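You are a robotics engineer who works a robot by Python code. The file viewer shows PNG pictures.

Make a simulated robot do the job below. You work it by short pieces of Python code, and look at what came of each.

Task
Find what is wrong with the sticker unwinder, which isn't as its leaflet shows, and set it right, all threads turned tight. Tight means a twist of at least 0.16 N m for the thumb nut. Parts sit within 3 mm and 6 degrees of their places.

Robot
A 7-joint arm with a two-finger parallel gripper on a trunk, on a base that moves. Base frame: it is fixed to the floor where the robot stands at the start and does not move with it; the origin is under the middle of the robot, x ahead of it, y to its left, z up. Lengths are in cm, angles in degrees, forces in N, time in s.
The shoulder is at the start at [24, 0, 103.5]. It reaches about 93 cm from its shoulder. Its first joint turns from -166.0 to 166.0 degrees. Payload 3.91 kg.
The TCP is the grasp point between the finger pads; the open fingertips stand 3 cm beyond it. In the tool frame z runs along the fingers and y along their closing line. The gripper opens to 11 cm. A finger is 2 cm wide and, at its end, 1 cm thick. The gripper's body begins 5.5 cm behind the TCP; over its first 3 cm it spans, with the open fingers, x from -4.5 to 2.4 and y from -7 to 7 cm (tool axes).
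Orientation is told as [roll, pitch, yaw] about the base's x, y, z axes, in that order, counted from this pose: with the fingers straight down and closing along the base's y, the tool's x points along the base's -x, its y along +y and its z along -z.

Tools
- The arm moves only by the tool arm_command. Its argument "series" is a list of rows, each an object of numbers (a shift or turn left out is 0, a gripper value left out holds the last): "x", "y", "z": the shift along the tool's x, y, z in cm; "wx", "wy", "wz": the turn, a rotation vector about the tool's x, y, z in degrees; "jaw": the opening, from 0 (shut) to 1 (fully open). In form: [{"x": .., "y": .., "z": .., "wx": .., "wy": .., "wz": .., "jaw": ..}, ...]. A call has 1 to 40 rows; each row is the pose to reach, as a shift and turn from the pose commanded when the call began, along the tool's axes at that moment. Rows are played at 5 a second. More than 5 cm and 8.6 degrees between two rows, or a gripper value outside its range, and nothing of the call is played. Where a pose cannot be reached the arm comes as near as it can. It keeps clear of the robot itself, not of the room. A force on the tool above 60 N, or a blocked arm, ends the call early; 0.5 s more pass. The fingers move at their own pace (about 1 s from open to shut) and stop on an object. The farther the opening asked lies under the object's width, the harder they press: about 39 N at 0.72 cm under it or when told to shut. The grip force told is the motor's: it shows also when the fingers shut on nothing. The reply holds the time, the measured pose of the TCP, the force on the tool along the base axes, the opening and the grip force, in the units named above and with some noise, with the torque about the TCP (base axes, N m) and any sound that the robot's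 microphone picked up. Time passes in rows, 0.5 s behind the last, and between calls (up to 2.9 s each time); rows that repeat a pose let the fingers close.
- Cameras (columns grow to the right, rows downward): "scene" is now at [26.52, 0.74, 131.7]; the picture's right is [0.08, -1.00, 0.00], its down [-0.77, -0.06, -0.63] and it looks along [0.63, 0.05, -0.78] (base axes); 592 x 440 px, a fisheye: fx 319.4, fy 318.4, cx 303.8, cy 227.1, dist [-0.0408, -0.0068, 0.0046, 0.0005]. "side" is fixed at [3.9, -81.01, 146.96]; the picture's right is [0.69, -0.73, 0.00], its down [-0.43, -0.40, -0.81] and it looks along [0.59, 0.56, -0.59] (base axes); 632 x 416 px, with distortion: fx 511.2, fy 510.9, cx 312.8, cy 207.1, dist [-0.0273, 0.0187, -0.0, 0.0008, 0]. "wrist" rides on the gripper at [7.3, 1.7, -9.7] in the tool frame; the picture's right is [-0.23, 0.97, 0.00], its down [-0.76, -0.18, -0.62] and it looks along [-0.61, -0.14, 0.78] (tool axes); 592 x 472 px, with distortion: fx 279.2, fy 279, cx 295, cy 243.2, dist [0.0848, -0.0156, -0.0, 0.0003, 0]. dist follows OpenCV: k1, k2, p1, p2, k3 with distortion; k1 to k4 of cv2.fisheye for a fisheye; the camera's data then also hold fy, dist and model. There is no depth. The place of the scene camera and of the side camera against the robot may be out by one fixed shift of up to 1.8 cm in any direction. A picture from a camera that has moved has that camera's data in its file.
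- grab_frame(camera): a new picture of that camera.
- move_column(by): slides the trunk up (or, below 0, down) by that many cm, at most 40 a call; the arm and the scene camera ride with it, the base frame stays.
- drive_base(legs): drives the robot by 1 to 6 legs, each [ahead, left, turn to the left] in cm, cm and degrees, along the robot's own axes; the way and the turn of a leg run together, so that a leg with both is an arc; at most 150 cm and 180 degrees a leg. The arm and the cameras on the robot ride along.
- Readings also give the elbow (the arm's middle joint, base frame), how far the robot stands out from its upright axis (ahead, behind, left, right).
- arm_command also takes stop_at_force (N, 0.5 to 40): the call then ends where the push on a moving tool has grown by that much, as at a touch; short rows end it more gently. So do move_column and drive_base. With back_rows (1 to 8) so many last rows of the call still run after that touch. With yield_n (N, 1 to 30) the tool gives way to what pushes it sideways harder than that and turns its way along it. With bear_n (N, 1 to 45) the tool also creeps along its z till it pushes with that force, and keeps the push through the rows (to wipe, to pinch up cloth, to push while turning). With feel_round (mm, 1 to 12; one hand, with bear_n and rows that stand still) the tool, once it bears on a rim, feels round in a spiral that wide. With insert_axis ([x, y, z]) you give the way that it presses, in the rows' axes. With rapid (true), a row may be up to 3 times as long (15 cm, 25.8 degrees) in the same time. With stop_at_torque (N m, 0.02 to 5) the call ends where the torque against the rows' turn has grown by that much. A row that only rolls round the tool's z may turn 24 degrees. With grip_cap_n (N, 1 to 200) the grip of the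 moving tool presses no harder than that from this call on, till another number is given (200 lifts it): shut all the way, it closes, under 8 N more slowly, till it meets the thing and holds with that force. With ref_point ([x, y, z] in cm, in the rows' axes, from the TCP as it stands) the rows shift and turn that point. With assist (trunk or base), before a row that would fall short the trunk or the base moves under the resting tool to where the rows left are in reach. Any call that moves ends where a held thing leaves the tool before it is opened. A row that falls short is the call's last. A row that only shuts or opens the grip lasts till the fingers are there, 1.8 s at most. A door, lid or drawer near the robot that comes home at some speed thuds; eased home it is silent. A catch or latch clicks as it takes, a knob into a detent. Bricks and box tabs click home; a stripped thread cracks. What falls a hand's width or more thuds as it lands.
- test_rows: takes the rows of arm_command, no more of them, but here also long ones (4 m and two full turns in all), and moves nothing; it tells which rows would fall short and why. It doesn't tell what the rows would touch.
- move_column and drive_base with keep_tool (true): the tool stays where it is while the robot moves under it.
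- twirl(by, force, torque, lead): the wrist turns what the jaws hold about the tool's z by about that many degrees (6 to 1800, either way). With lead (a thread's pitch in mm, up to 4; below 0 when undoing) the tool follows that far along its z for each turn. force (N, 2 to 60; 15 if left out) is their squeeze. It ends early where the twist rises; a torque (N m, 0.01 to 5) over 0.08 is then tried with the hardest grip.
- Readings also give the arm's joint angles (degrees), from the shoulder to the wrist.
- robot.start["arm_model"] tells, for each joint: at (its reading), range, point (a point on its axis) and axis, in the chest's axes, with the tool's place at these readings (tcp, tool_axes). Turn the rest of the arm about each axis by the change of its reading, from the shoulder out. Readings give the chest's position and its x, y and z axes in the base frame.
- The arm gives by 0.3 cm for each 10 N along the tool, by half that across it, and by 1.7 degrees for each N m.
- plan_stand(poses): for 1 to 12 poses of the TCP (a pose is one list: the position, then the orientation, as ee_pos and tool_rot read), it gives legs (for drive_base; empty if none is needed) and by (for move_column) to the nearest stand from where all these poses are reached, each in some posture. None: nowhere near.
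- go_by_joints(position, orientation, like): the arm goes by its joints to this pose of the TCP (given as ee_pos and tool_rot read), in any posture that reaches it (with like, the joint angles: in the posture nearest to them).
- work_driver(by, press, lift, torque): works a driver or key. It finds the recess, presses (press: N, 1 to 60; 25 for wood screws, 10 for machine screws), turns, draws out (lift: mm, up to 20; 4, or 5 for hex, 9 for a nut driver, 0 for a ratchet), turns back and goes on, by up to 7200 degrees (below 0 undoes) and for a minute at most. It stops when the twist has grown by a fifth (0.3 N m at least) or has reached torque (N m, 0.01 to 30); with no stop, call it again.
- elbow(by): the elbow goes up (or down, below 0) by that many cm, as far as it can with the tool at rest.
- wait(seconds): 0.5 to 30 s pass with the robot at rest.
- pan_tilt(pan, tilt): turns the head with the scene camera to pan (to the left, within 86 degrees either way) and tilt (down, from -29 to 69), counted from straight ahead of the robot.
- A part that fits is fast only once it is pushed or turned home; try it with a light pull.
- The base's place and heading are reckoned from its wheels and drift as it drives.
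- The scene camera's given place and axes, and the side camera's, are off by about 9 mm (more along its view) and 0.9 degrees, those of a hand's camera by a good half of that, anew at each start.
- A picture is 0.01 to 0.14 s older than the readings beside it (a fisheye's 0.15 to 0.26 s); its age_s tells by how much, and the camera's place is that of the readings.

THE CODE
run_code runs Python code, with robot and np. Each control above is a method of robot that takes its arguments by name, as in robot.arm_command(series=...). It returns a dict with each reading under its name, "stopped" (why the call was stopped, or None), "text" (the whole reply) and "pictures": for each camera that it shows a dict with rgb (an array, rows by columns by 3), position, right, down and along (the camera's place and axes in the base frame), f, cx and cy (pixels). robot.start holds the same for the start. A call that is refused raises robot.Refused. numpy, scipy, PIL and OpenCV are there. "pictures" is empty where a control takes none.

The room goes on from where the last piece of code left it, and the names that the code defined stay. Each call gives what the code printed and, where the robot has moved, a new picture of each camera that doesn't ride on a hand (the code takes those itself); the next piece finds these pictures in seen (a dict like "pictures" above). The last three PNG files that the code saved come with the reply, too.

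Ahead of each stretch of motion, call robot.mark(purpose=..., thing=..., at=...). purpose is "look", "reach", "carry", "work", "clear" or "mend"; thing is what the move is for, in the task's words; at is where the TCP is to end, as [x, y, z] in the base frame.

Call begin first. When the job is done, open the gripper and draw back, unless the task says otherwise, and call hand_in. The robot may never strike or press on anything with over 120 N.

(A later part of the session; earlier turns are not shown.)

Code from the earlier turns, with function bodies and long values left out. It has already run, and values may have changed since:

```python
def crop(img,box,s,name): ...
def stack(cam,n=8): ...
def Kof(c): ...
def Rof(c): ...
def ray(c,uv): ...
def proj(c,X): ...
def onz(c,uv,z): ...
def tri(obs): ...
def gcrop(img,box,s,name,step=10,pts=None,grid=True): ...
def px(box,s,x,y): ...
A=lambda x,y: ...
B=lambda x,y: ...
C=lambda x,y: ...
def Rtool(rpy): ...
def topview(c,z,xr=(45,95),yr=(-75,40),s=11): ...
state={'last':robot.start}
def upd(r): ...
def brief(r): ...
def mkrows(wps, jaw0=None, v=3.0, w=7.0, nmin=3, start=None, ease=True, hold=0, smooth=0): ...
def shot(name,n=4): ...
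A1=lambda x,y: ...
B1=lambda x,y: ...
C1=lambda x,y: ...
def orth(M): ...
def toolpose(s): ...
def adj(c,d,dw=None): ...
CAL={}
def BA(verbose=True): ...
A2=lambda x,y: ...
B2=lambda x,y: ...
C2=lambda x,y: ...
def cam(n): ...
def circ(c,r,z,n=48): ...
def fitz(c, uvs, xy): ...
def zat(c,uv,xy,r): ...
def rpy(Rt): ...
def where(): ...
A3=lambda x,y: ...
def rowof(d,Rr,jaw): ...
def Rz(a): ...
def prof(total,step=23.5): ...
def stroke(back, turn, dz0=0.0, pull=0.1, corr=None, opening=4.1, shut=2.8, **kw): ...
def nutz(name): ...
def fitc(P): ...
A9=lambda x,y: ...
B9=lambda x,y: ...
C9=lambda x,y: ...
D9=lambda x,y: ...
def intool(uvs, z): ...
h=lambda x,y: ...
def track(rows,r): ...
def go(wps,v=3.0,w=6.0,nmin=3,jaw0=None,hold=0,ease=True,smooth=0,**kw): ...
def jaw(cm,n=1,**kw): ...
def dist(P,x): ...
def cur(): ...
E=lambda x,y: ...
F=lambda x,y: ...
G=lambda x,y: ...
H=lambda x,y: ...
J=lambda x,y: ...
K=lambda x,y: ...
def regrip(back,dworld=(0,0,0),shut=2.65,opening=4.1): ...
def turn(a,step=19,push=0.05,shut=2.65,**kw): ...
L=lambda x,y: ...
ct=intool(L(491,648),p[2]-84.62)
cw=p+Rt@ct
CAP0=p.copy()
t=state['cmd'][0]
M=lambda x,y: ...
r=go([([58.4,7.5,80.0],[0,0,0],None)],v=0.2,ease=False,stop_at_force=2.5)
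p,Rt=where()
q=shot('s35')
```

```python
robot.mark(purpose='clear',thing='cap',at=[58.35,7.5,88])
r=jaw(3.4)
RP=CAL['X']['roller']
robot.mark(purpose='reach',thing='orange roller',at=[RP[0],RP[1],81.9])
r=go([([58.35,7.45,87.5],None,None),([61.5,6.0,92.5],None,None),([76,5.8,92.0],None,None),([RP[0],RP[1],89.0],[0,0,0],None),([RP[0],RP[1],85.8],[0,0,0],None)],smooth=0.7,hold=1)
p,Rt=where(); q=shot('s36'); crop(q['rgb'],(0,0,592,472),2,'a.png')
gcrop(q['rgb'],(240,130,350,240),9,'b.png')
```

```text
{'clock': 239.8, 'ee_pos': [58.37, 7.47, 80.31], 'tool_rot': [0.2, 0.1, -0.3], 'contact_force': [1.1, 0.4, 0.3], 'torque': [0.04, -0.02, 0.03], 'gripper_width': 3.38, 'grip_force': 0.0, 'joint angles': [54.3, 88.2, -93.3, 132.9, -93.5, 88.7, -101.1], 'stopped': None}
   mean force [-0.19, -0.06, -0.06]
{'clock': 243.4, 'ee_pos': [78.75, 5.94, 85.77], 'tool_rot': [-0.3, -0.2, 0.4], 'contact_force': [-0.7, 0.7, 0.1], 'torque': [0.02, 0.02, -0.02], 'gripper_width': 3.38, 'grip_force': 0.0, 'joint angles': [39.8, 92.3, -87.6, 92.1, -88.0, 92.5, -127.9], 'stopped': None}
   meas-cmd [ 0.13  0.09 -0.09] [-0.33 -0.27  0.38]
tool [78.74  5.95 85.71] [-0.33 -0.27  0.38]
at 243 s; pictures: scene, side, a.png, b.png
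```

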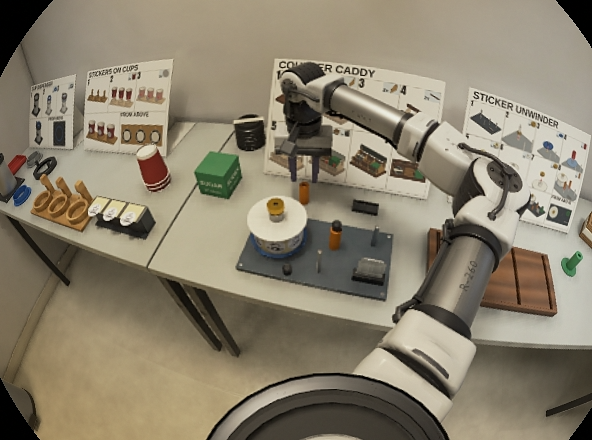

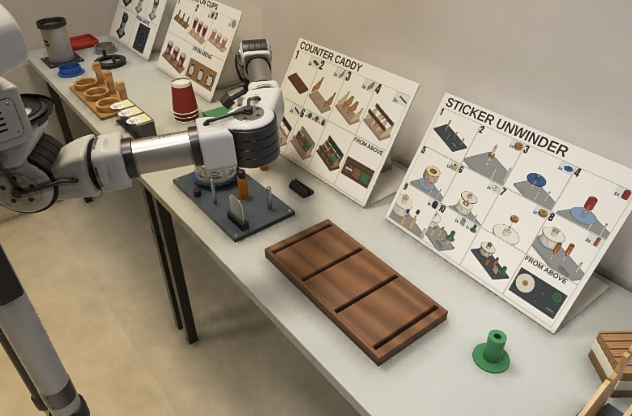

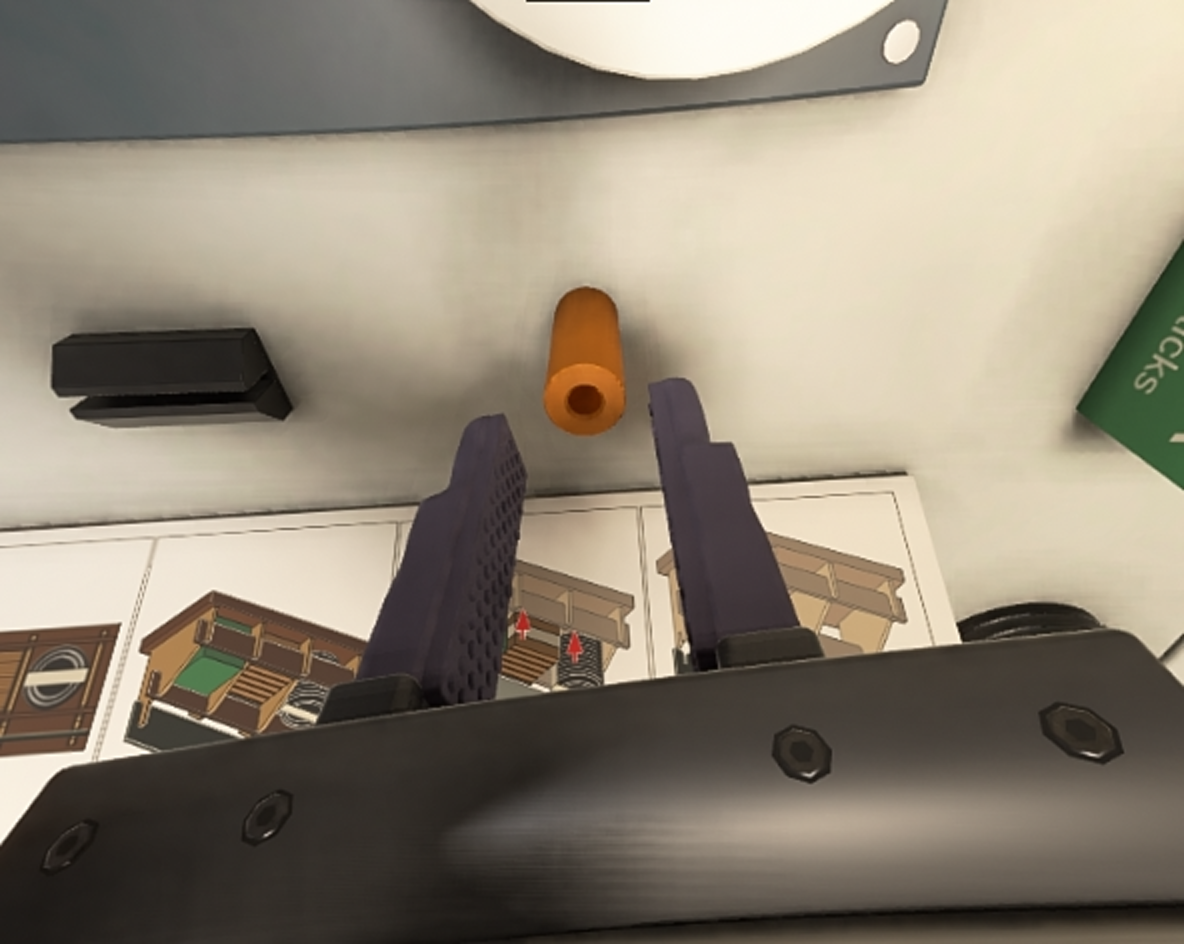

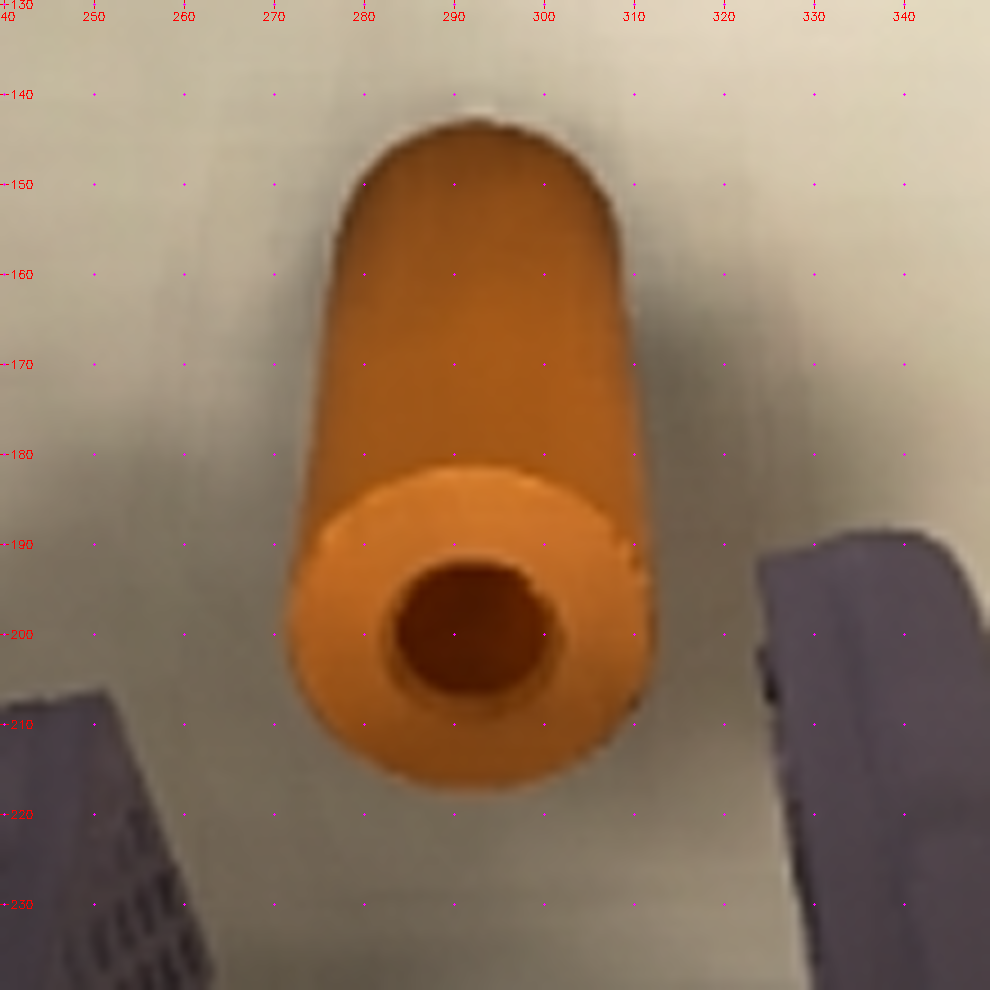

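```python
rt=intool(L(472,636),p[2]-81.55); print('roller in tool',rt, fitc(intool([L(286,625),L(658,625),L(472,463),L(472,795)],p[2]-81.5))[0]); rw=p+Rt@rt; print(rw,state['cmd'][0])
r=go([([(rw[0]+RP[0])/2,(rw[1]+RP[1])/2,81.9],[0,0,0],3.1)],v=1.0,nmin=4,stop_at_force=6)
r=jaw(1.55,2)
p,Rt=where(); RB=p[2]-76.0
q=shot('s37'); gcrop(q['rgb'],(240,155,350,275),8,'a.png')
```

```text
roller in tool [0.21 0.06 4.16] [0.18 0.06 1.11]
[78.55  5.99 81.55] [78.64  5.89 85.78]
{'clock': 245.6, 'ee_pos': [78.58, 5.96, 81.86], 'tool_rot': [0.1, -0.1, 0.4], 'contact_force': [-0.4, 0.3, -0.2], 'torque': [0.01, -0.01, 0.03], 'gripper_width': 3.18, 'grip_force': 0.0, 'joint angles': [40.2, 90.3, -89.8, 92.8, -89.7, 89.8, -127.7], 'stopped': None}
   meas-cmd [-0.01  0.02 -0.01] [ 0.11 -0.19  0.36]
{'clock': 246.6, 'ee_pos': [78.59, 5.97, 81.86], 'tool_rot': [0.1, -0.1, 0.4], 'contact_force': [-0.8, 0.0, -0.3], 'torque': [0.01, 0.03, -0.01], 'gripper_width': 2.09, 'grip_force': 30.6, 'joint angles': [40.2, 90.3, -89.8, 92.8, -89.7, 89.8, -127.7], 'stopped': None}
   mean force [-0.07, 0.14, 0.28]
tool [78.57  5.96 81.89] [ 0.11 -0.2   0.37]
at 247 s; pictures: scene, side, a.png
```

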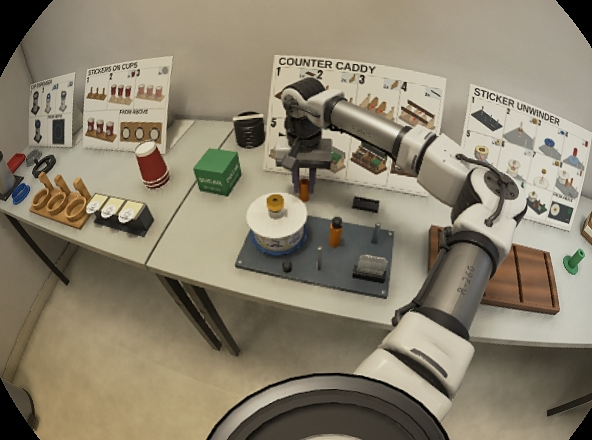

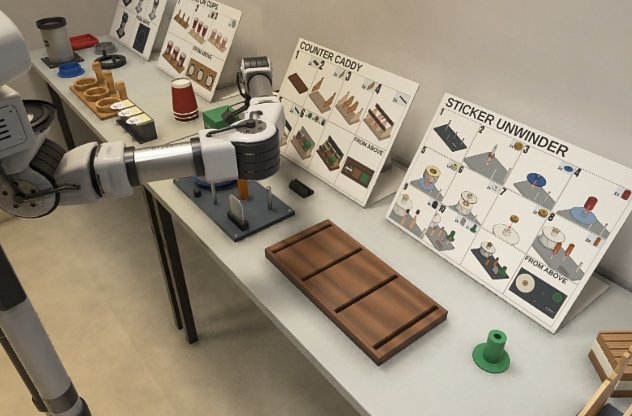

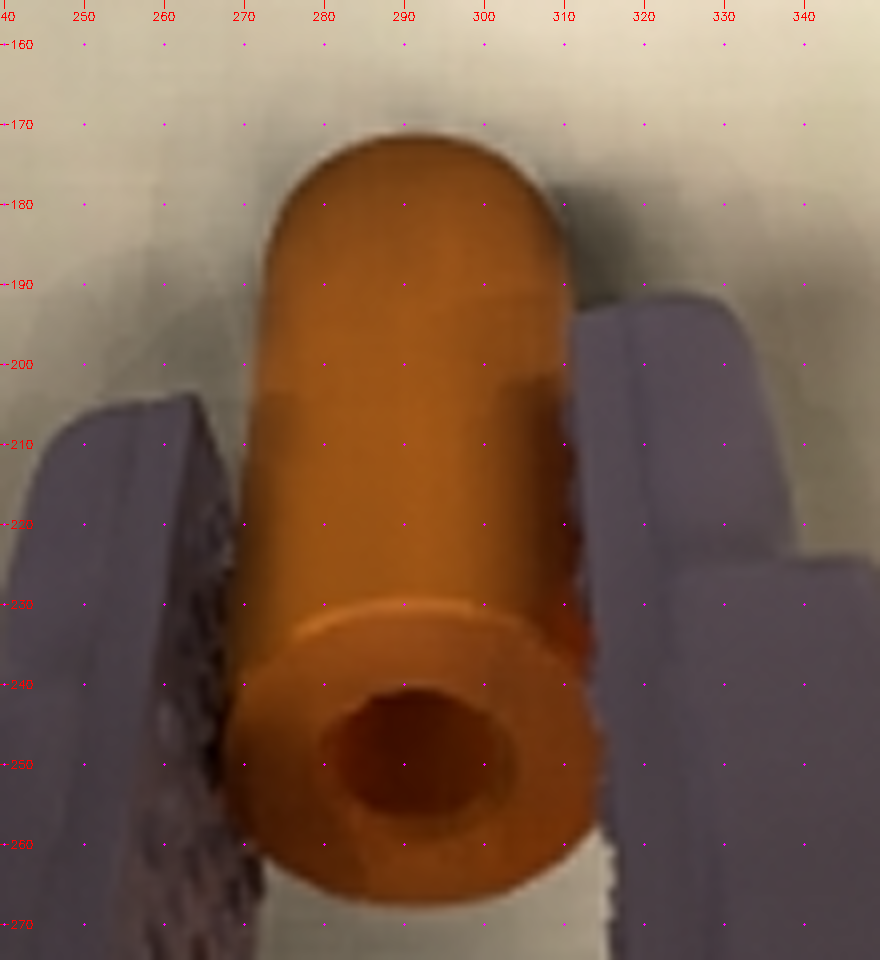

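```python
O=lambda x,y:px((240,155),8,x,y)
rtop=intool(O(415,764),RB-5.55); print('top',rtop,fitc(intool([O(224,760),O(415,598),O(415,909),O(290,640),O(290,880),O(545,878)],RB-5.5))[0])
rb=fitc(intool([O(415,134),O(266,260),O(565,250),O(320,168),O(510,168)],RB)); print('bottom',rb)
robot.mark(purpose='carry',thing='orange roller',at=[59.2,1.52,83.1])
r=go([([78.5,5.9,88],None,None),([75,5.0,92.3],None,None),([61.5,2.0,92.3],None,None),([59.2,1.52,90.8],[0,0,0],None)],smooth=0.7,v=2.6,hold=1)
p,Rt=where(); q=shot('s38'); gcrop((255*(q['rgb']/255.)**0.7).astype(np.uint8),(240,120,350,275),6,'a.png'); crop(q['rgb'],(0,0,592,472),2,'b.png')
```

```text
top [-0.03  0.    0.34] [-0.09  0.03  1.1 ]
bottom (array([-0.05, -0.03,  1.1 ]), array([ 0.01,  0.  ,  0.  , -0.01, -0.01]))
{'clock': 249.9, 'ee_pos': [59.28, 1.52, 90.86], 'tool_rot': [0.2, 0.1, 0.3], 'contact_force': [0.2, -0.2, -0.7], 'torque': [-0.01, 0.0, 0.01], 'gripper_width': 2.09, 'grip_force': 30.7, 'joint angles': [63.6, 96.1, -76.5, 130.6, -76.5, 96.0, -111.9], 'stopped': None}
   meas-cmd [ 0.12 -0.01  0.15] [ 0.16 -0.05  0.31]
tool [59.32  1.51 90.95] [ 0.16 -0.05  0.31]
at 250 s; pictures: scene, side, a.png, b.png
```

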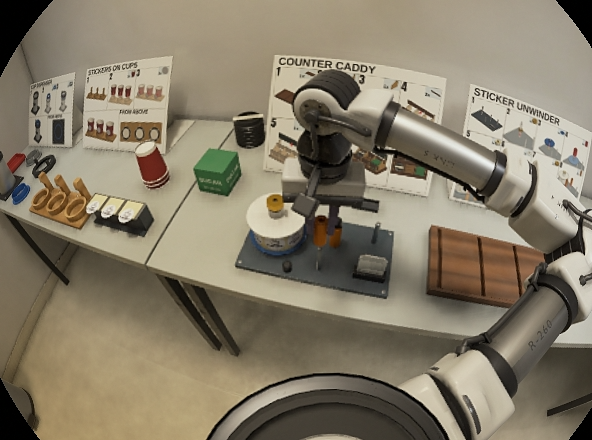

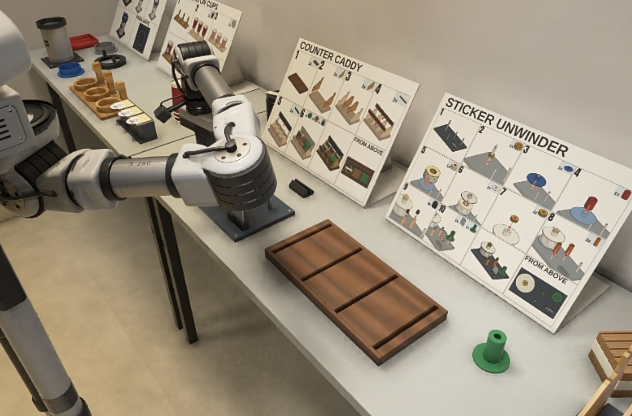

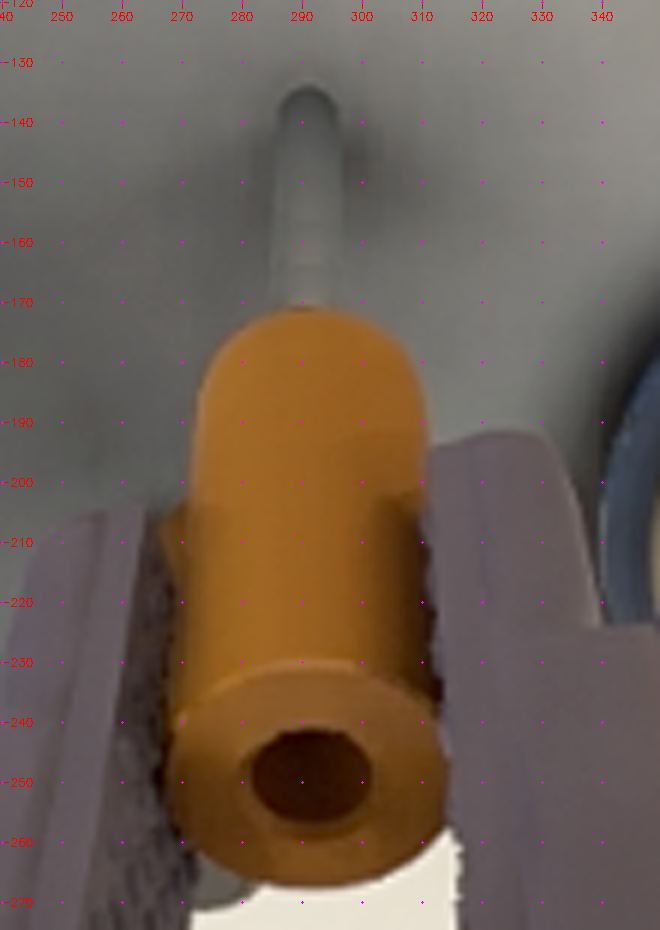

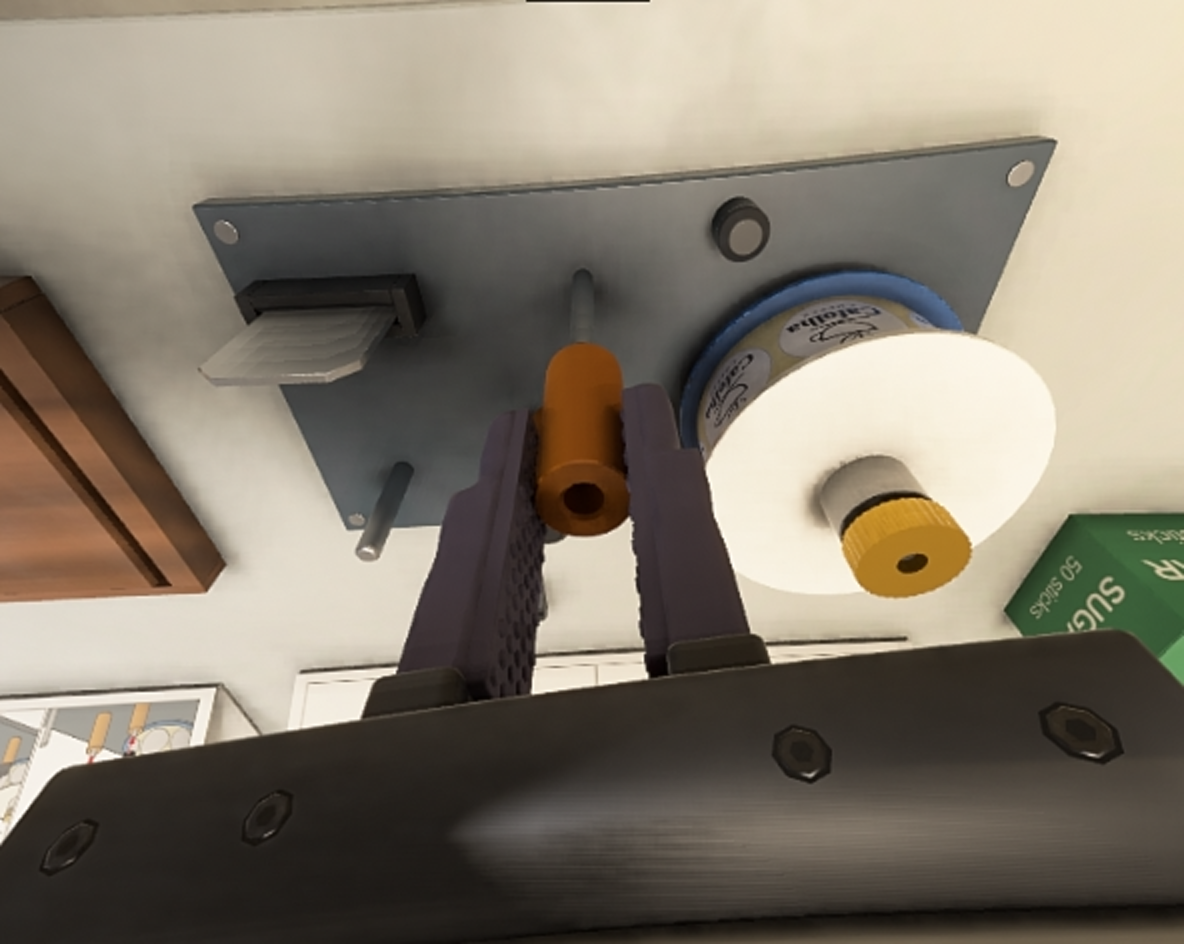

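```python
Q=lambda x,y:px((240,120),6,x,y)
pb=p+Rt@intool(Q(308,120),p[2]-77.1); print('post base',pb)
rbw=p+Rt@[-0.05,-0.02,RB]; print('roller bottom',rbw,'cmd',state['cmd'][0])
# cap-grip reading gave the post at:
print('from cap grip',CAP0+Rtool([-0.29,-0.12,0.25])@[-0.15,-0.02,3.0])
```

```text
post base [59.2   1.45 77.1 ]
roller bottom [59.37  1.51 85.05] cmd [59.23  1.52 90.84]
from cap grip [59.22  1.5  83.01]
at 250 s; pictures: none, as the robot has not moved
```

```python
r=go([([59.13,1.49,90.3],[0,0,0],None),([59.13,1.49,88.6],[0,0,0],None)],v=0.22,ease=False,stop_at_force=3)
p,Rt=where(); print('bottom',p+Rt@[-0.05,-0.02,RB])
if not r['stopped']:
    t=state['cmd'][0]
    r=go([([t[0],t[1],83.6],[0,0,0],None)],v=0.45,ease=False,stop_at_force=6)
    if not r['stopped']:
        r=go([([t[0],t[1],82.5],[0,0,0],None)],v=0.2,ease=False,stop_at_force=3)
    p,Rt=where(); print('bottom',p+Rt@[-0.05,-0.02,RB])
q=shot('s39'); crop(q['rgb'],(0,0,592,472),2,'b.png')
```

```text
{'clock': 251.9, 'ee_pos': [59.06, 1.62, 89.71], 'tool_rot': [0.1, -0.1, -0.2], 'contact_force': [0.2, -0.1, -1.1], 'torque': [0.01, 0.02, 0.0], 'gripper_width': 2.09, 'grip_force': 30.4, 'joint angles': [63.7, 95.4, -78.1, 131.4, -78.0, 95.1, -111.0], 'stopped': "stopped in row 7: the force on the tool changed by as much as was asked; the commanded pose now lies on the row's line, as far along as the tool got"}
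{'stopped in row 7': "the force on the tool changed by as much as was asked; the commanded pose now lies on the row's line, as far along as the tool got"}
tool [59.05  1.56 89.72] [ 0.15 -0.12 -0.09]
bottom [59.11  1.56 83.83]
at 252 s; pictures: scene, side, b.png
```

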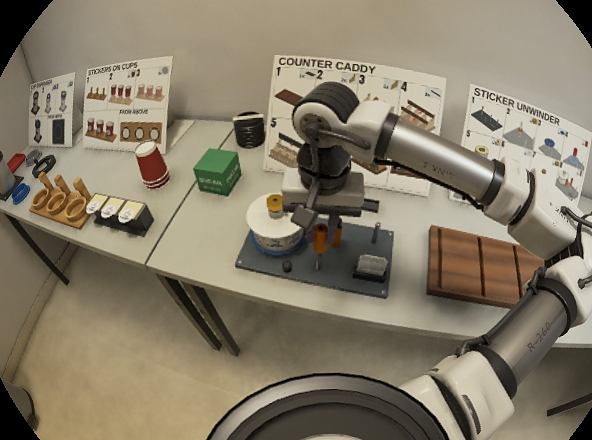

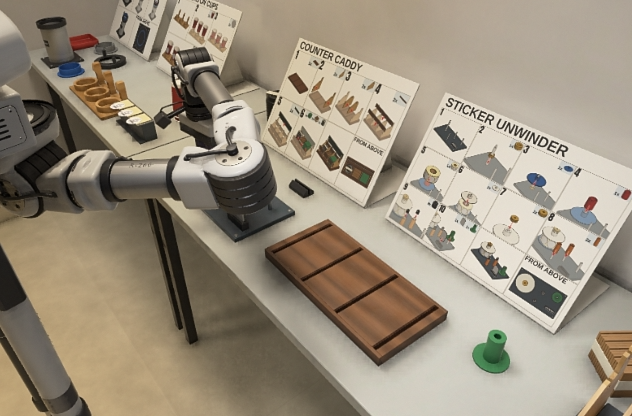

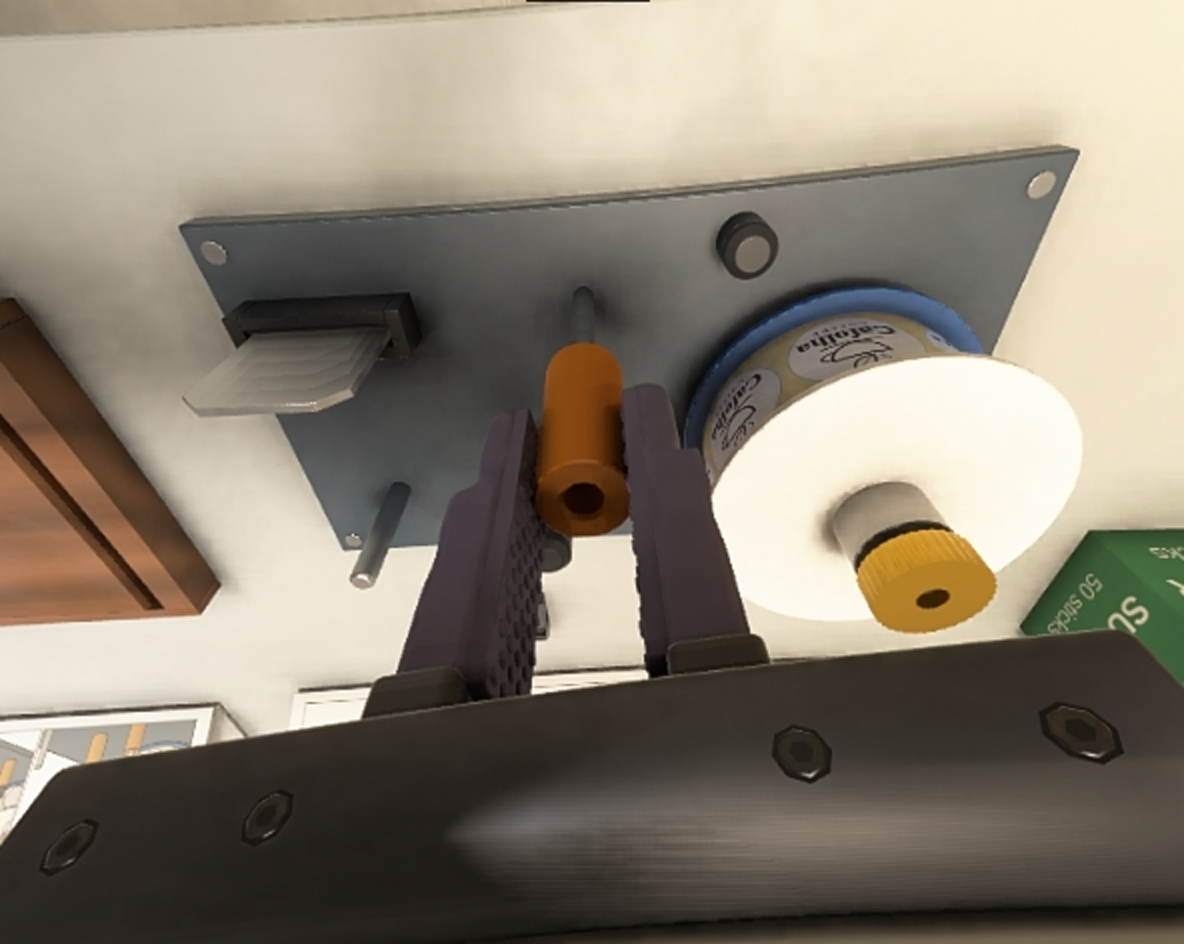

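```python
gcrop((255*(q['rgb']/255.)**0.7).astype(np.uint8),(265,135,320,200),14,'a.png')
```

```text
at 252 s; pictures: a.png
```

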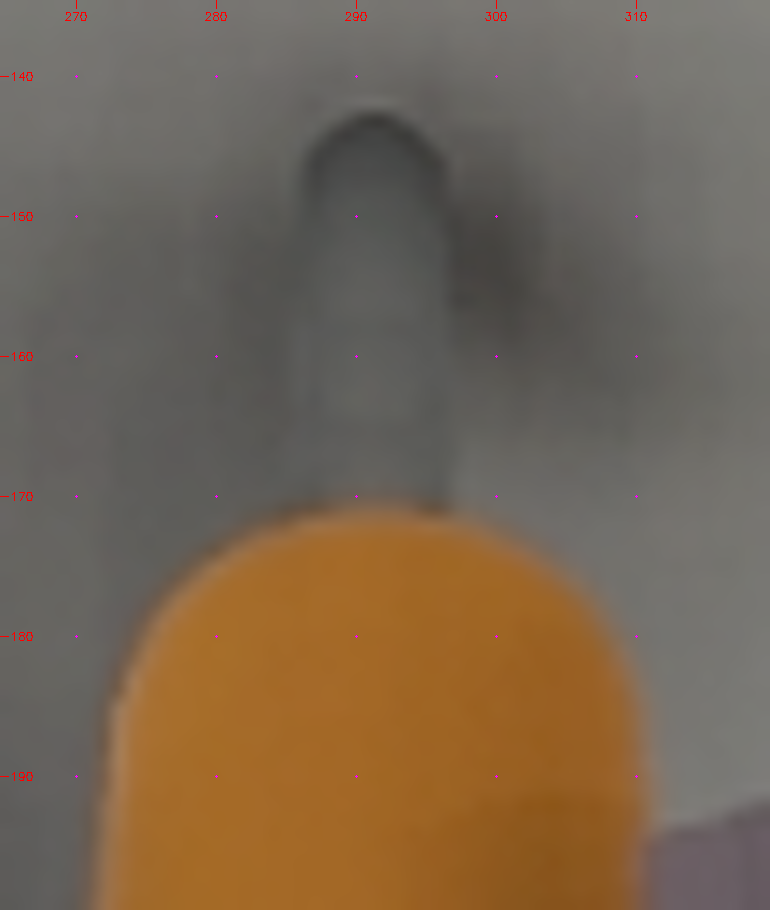

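```python
S=lambda x,y:px((265,135),14,x,y)
pbt=intool(S(375,190),p[2]-77.1); pb=p+Rt@pbt; print('post base',pbt,pb,'edge',intool(S(375,111),p[2]-77.1))
rbw=p+Rt@[-0.05,-0.02,RB]; d=pb-rbw; print('offset',d)
d=np.clip(d[:2],-0.12,0.12)
t=state['cmd'][0]+[d[0],d[1]-0.02,0]
r=go([([t[0],t[1],t[2]-0.05],None,None),([t[0],t[1],88.4],None,None)],v=0.15,ease=False,stop_at_force=7)
p,Rt=where(); print('bottom',p+Rt@[-0.05,-0.02,RB])
if not r['stopped']:
    t=state['cmd'][0]
    r=go([([t[0],t[1],83.6],[0,0,0],None)],v=0.45,ease=False,stop_at_force=6)
    if not r['stopped']:
        r=go([([t[0],t[1],82.5],[0,0,0],None)],v=0.2,ease=False,stop_at_force=3)
    p,Rt=where(); print('bottom',p+Rt@[-0.05,-0.02,RB])
q=shot('s40'); crop(q['rgb'],(0,0,592,472),2,'b.png')
```

```text
post base [-0.09 -0.11 12.62] [59.17  1.49 77.1 ] edge [ 0.32 -0.01 12.62]
offset [ 0.06 -0.07 -6.73]
{'clock': 254.2, 'ee_pos': [59.19, 1.5, 88.3], 'tool_rot': [0.2, -0.1, -0.2], 'contact_force': [0.2, -0.7, 0.8], 'torque': [0.01, 0.01, 0.0], 'gripper_width': 2.09, 'grip_force': 30.4, 'joint angles': [63.9, 94.5, -80.0, 131.7, -79.9, 94.3, -111.2], 'stopped': None}
   meas-cmd [0.11 0.04 0.  ] [ 0.02  0.01 -0.11]
tool [59.21  1.51 88.4 ] [ 0.18 -0.11 -0.2 ]
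bottom [59.27  1.51 82.51]
{'clock': 256.9, 'ee_pos': [59.19, 1.43, 83.51], 'tool_rot': [0.0, 0.0, -0.2], 'contact_force': [-0.5, 3.0, 0.1], 'torque': [0.16, 0.03, 0.03], 'gripper_width': 2.09, 'grip_force': 30.5, 'joint angles': [64.0, 91.5, -87.3, 132.8, -87.0, 91.0, -111.0], 'stopped': None}
   meas-cmd [ 0.04  0.01 -0.11] [-0.05 -0.   -0.14]
{'clock': 258.3, 'ee_pos': [59.02, 1.52, 83.1], 'tool_rot': [-0.3, 0.0, -0.3], 'contact_force': [0.1, -0.9, 0.4], 'torque': [0.01, 0.04, -0.03], 'gripper_width': 2.09, 'grip_force': 30.0, 'joint angles': [63.8, 91.4, -87.9, 132.9, -87.6, 90.9, -110.7], 'stopped': "stopped in row 5: the force on the tool changed by as much as was asked; the commanded pose now lies on the row's line, as far along as the tool got"}
{'stopped in row 5': "the force on the tool changed by as much as was asked; the commanded pose now lies on the row's line, as far along as the tool got"}
tool [59.09  1.46 83.16] [-0.36 -0.11 -0.17]
bottom [59.15  1.4  77.27]
at 258 s; pictures: scene, side, b.png
```

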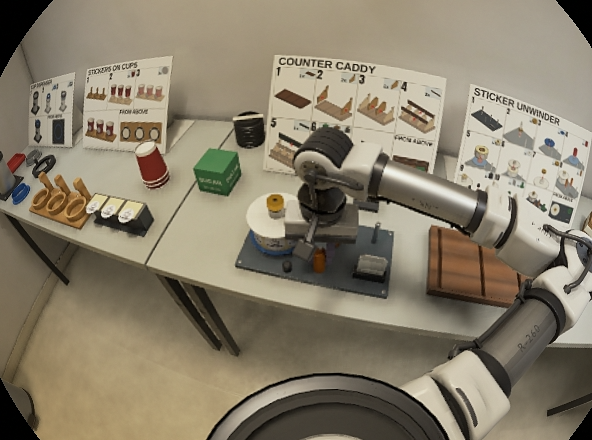

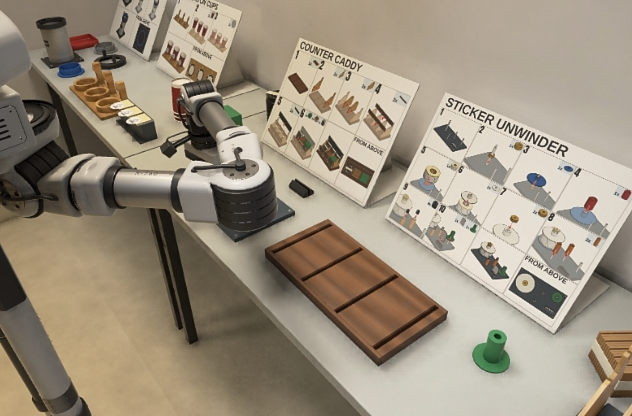

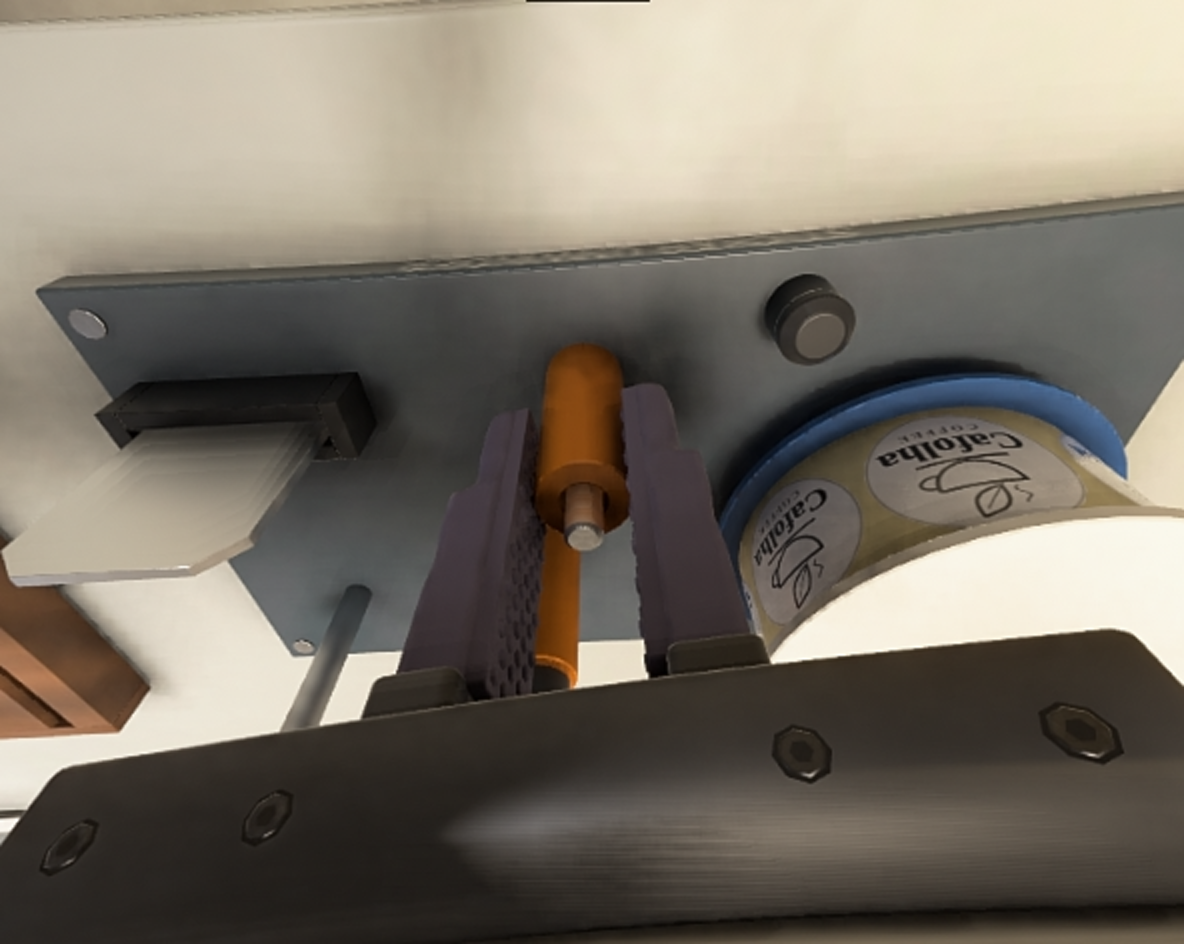

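```python
print('post tip', p+Rt@intool(h(584,537),p[2]-83.95))
capw=p+Rt@intool(h(821,336),p[2]-79.0); print('cap',capw)
robot.mark(purpose='clear',thing='orange roller',at=[59.1,1.5,88])
r=jaw(3.2)
robot.mark(purpose='reach',thing='cap',at=[58.5,7.5,80.4])
r=go([([59.1,1.48,88.2],None,None),([58.55,7.0,88.0],None,None),([58.52,7.45,86],[0,0,0],None),([58.52,7.45,83.3],[0,0,0],None)],v=2.4,smooth=0.5,hold=1)
p,Rt=where(); q=shot('s41'); gcrop((255*(q['rgb']/255.)**0.7).astype(np.uint8),(240,130,350,240),9,'a.png')
```

```text
post tip [59.12  1.49 83.95]
cap [58.5   7.49 78.96]
{'clock': 259.0, 'ee_pos': [59.02, 1.52, 83.1], 'tool_rot': [-0.3, 0.0, -0.3], 'contact_force': [-0.6, -0.3, 0.7], 'torque': [0.0, 0.04, -0.02], 'gripper_width': 3.17, 'grip_force': 0.0, 'joint angles': [63.8, 91.5, -87.9, 132.9, -87.6, 90.8, -110.7], 'stopped': None}
   mean force [-0.07, -0.23, -0.02]
{'clock': 261.1, 'ee_pos': [58.34, 7.54, 83.09], 'tool_rot': [0.1, 0.2, 0.3], 'contact_force': [-0.3, 0.2, 0.5], 'torque': [0.01, -0.03, 0.03], 'gripper_width': 3.17, 'grip_force': 0.0, 'joint angles': [54.0, 92.8, -88.5, 132.7, -86.8, 89.2, -101.6], 'stopped': None}
   meas-cmd [-0.13  0.05 -0.18] [0.02 0.08 0.33]
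tool [58.39  7.5  83.12] [0.02 0.08 0.33]
at 261 s; pictures: scene, side, a.png
```

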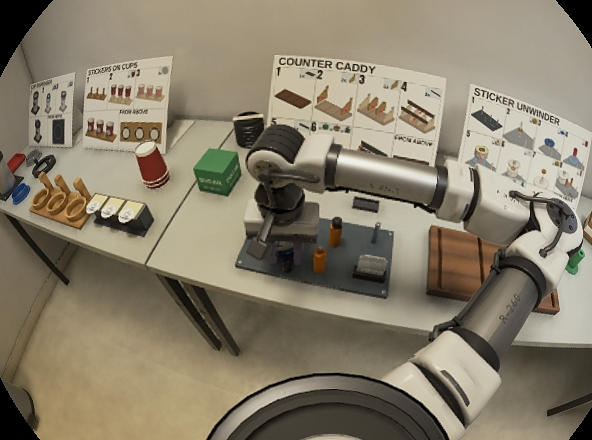

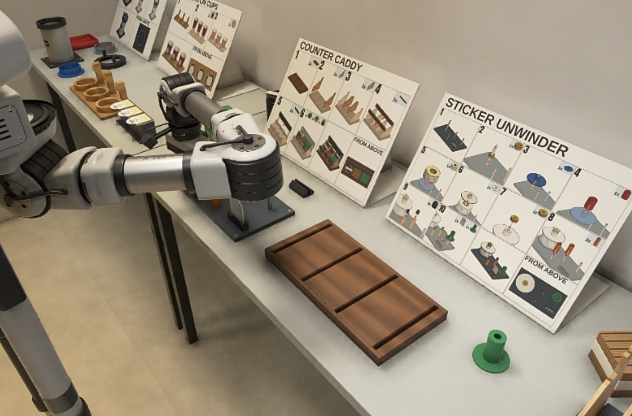

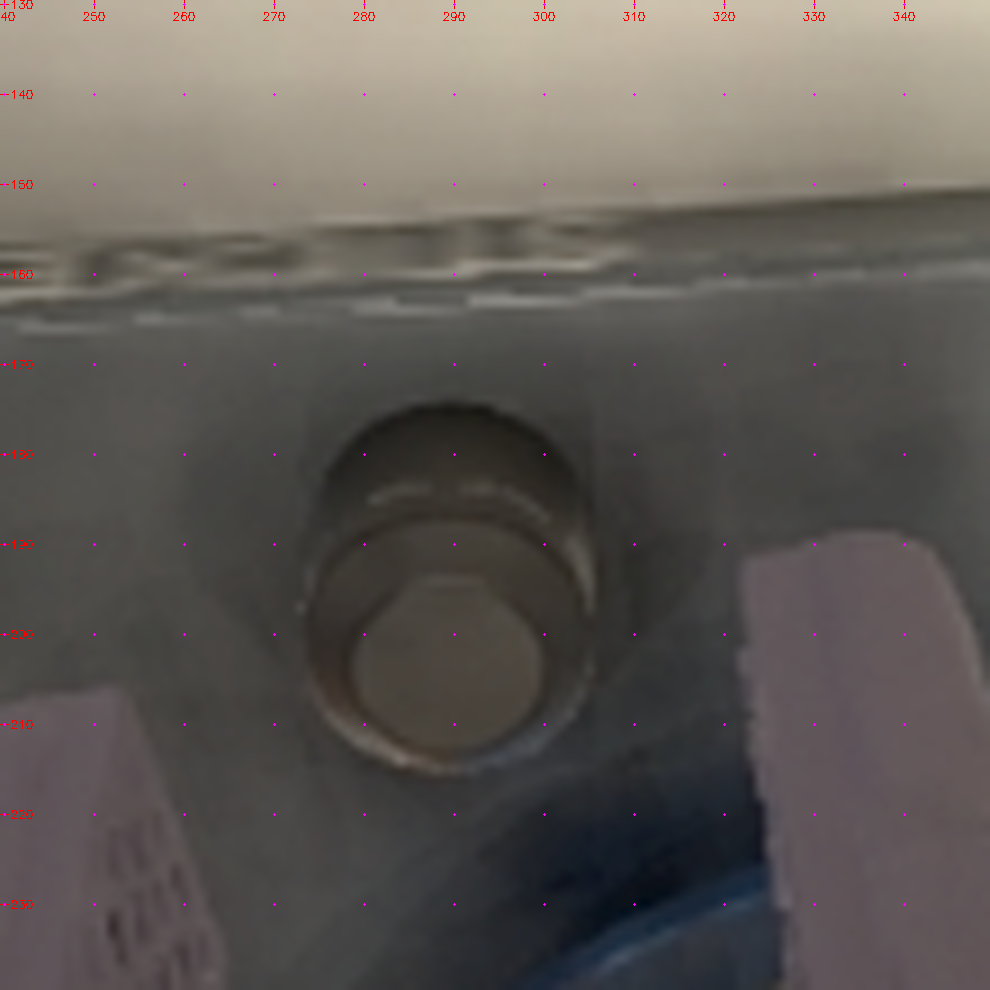

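```python
ct=intool(L(448,667),p[2]-79.0); cw=p+Rt@ct; print(ct,cw,state['cmd'][0])
r=go([([cw[0]+0.02,cw[1],80.55],[0,0,0],2.8)],v=0.8,nmin=4,stop_at_force=6)
r=jaw(0.8,2)
p,Rt=where(); CB=p[2]-77.08; print('CB',CB)
robot.mark(purpose='carry',thing='cap',at=[59.2,1.5,86.1])
r=go([([58.5,7.45,86.0],None,None),([58.7,5.8,88.8],None,None),([59.15,2.0,88.9],None,None),([59.17,1.5,88.3],[0,0,0],None)],v=2.2,smooth=0.5,hold=1)
p,Rt=where(); q=shot('s42'); gcrop((255*(q['rgb']/255.)**0.7).astype(np.uint8),(250,140,335,260),9,'a.png')
```

```text
[ 0.06 -0.12  4.12] [58.33  7.38 79.  ] [58.49  7.46 83.25]
{'clock': 262.7, 'ee_pos': [58.31, 7.37, 80.74], 'tool_rot': [0.1, 0.2, 0.3], 'contact_force': [-0.8, -0.9, 0.1], 'torque': [-0.01, 0.0, -0.02], 'gripper_width': 2.86, 'grip_force': 0.0, 'joint angles': [54.2, 91.4, -92.1, 132.8, -90.4, 87.5, -101.7], 'stopped': None}
   meas-cmd [ 0.02 -0.    0.22] [0.02 0.1  0.34]
{'clock': 263.6, 'ee_pos': [58.31, 7.37, 80.74], 'tool_rot': [0.1, 0.2, 0.3], 'contact_force': [0.8, -0.1, -0.5], 'torque': [0.02, 0.01, 0.01], 'gripper_width': 1.71, 'grip_force': 31.1, 'joint angles': [54.2, 91.4, -92.2, 132.8, -90.4, 87.5, -101.7], 'stopped': None}
   mean force [0.13, -0.08, 0.12]
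tool [58.37  7.37 80.76] [0.02 0.1  0.34]
CB 3.681180037104369
{'clock': 265.7, 'ee_pos': [59.23, 1.45, 88.3], 'tool_rot': [0.2, 0.2, 0.3], 'contact_force': [-1.0, -0.4, -0.1], 'torque': [0.01, -0.01, 0.0], 'gripper_width': 1.71, 'grip_force': 30.6, 'joint angles': [64.0, 94.4, -80.2, 131.9, -80.1, 94.3, -111.7], 'stopped': None}
   meas-cmd [-0.01 -0.11 -0.02] [0.11 0.08 0.36]
tool [59.16  1.39 88.28] [0.11 0.08 0.36]
at 266 s; pictures: scene, side, a.png
```

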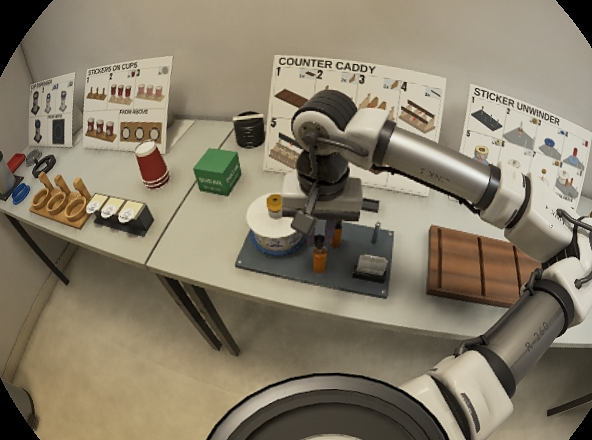

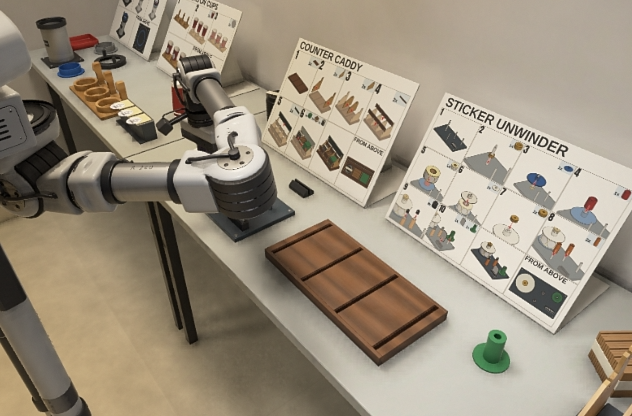

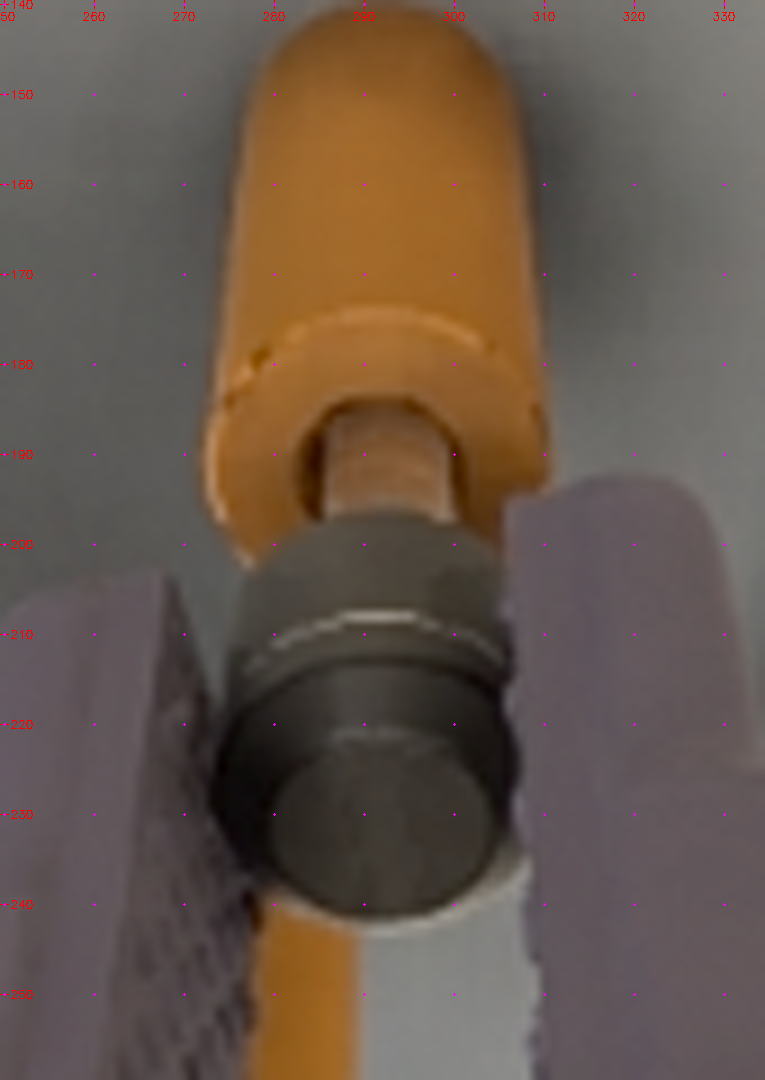

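```python
T=lambda x,y:px((250,140),9,x,y)
ct=intool(T(381,826),CB-1.9); pt_=intool(T(388,478),p[2]-82.7); print('cap',ct,'post',pt_)
print('roller top',fitc(intool([T(203,470),T(552,460),T(378,308),T(250,358),T(505,350)],p[2]-82.65))[0])
d=Rt@np.r_[(pt_-ct)[:2],0]; print('offset',d,'cmd-meas',state['cmd'][0]-p)
```

```text
cap [-0.09  0.    1.78] post [-0.11  0.02  5.58]
roller top [-0.07 -0.03  1.12]
offset [0.02 0.02 0.  ] cmd-meas [0.01 0.08 0.02]
at 266 s; pictures: none, as the robot has not moved
```

```python
robot.mark(purpose='work',thing='cap',at=[59.17,1.45,86.4])
t=state['cmd'][0]
r=go([([t[0],t[1]-0.03,85.8],None,None)],v=0.17,ease=False,stop_at_force=18,hold=1); print(r['text'])
p,Rt=where(); print('cap bottom',p[2]-CB); q=shot('s43'); gcrop((255*(q['rgb']/255.)**0.7).astype(np.uint8),(250,140,335,260),9,'a.png')
```

```text
{'clock': 269.1, 'ee_pos': [59.16, 1.44, 86.33], 'tool_rot': [0.1, 0.2, 0.3], 'contact_force': [-4.4, -1.2, 11.9], 'torque': [-0.03, 0.09, 0.02], 'gripper_width': 1.71, 'grip_force': 31.0, 'joint angles': [63.8, 93.2, -83.1, 132.2, -82.8, 93.0, -111.5], 'stopped': None}
   meas-cmd [-0.02  0.06  0.57] [-0.01  0.04  0.27]
{'heard': 'snap'}
clock: 269.1
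ee_pos: [59.16, 1.44, 86.33]
tool_rot: [0.1, 0.2, 0.3]
contact_force: [-4.4, -1.2, 11.9]
torque: [-0.03, 0.09, 0.02]
gripper_width: 1.71
grip_force: 31.0
joint angles: [63.8, 93.2, -83.1, 132.2, -82.8, 93.0, -111.5]
elbow: [42.96, -30.91, 104.83]
joints allow a turn about the tool's z of: [290.0, -60.0]
trunk travel left (down, up): [-53.6, 14.7]
robot x, y, heading: [0.12, -0.04, -0.0]
stands out: [63.9, 34.0, 34.0, 36.8]
chest position: [13.97, -0.13, 102.04]
chest axes: [[1.0, 0.0, 0.0011], [0.0, 1.0, 0.0001], [-0.0011, -0.0001, 1.0]]
head pan, tilt: [4.5, 50.9]
heard: snap
tool [59.15  1.51 86.37] [0.02 0.06 0.36]
cap bottom 82.68434420095478
at 269 s; pictures: scene, side, a.png
```

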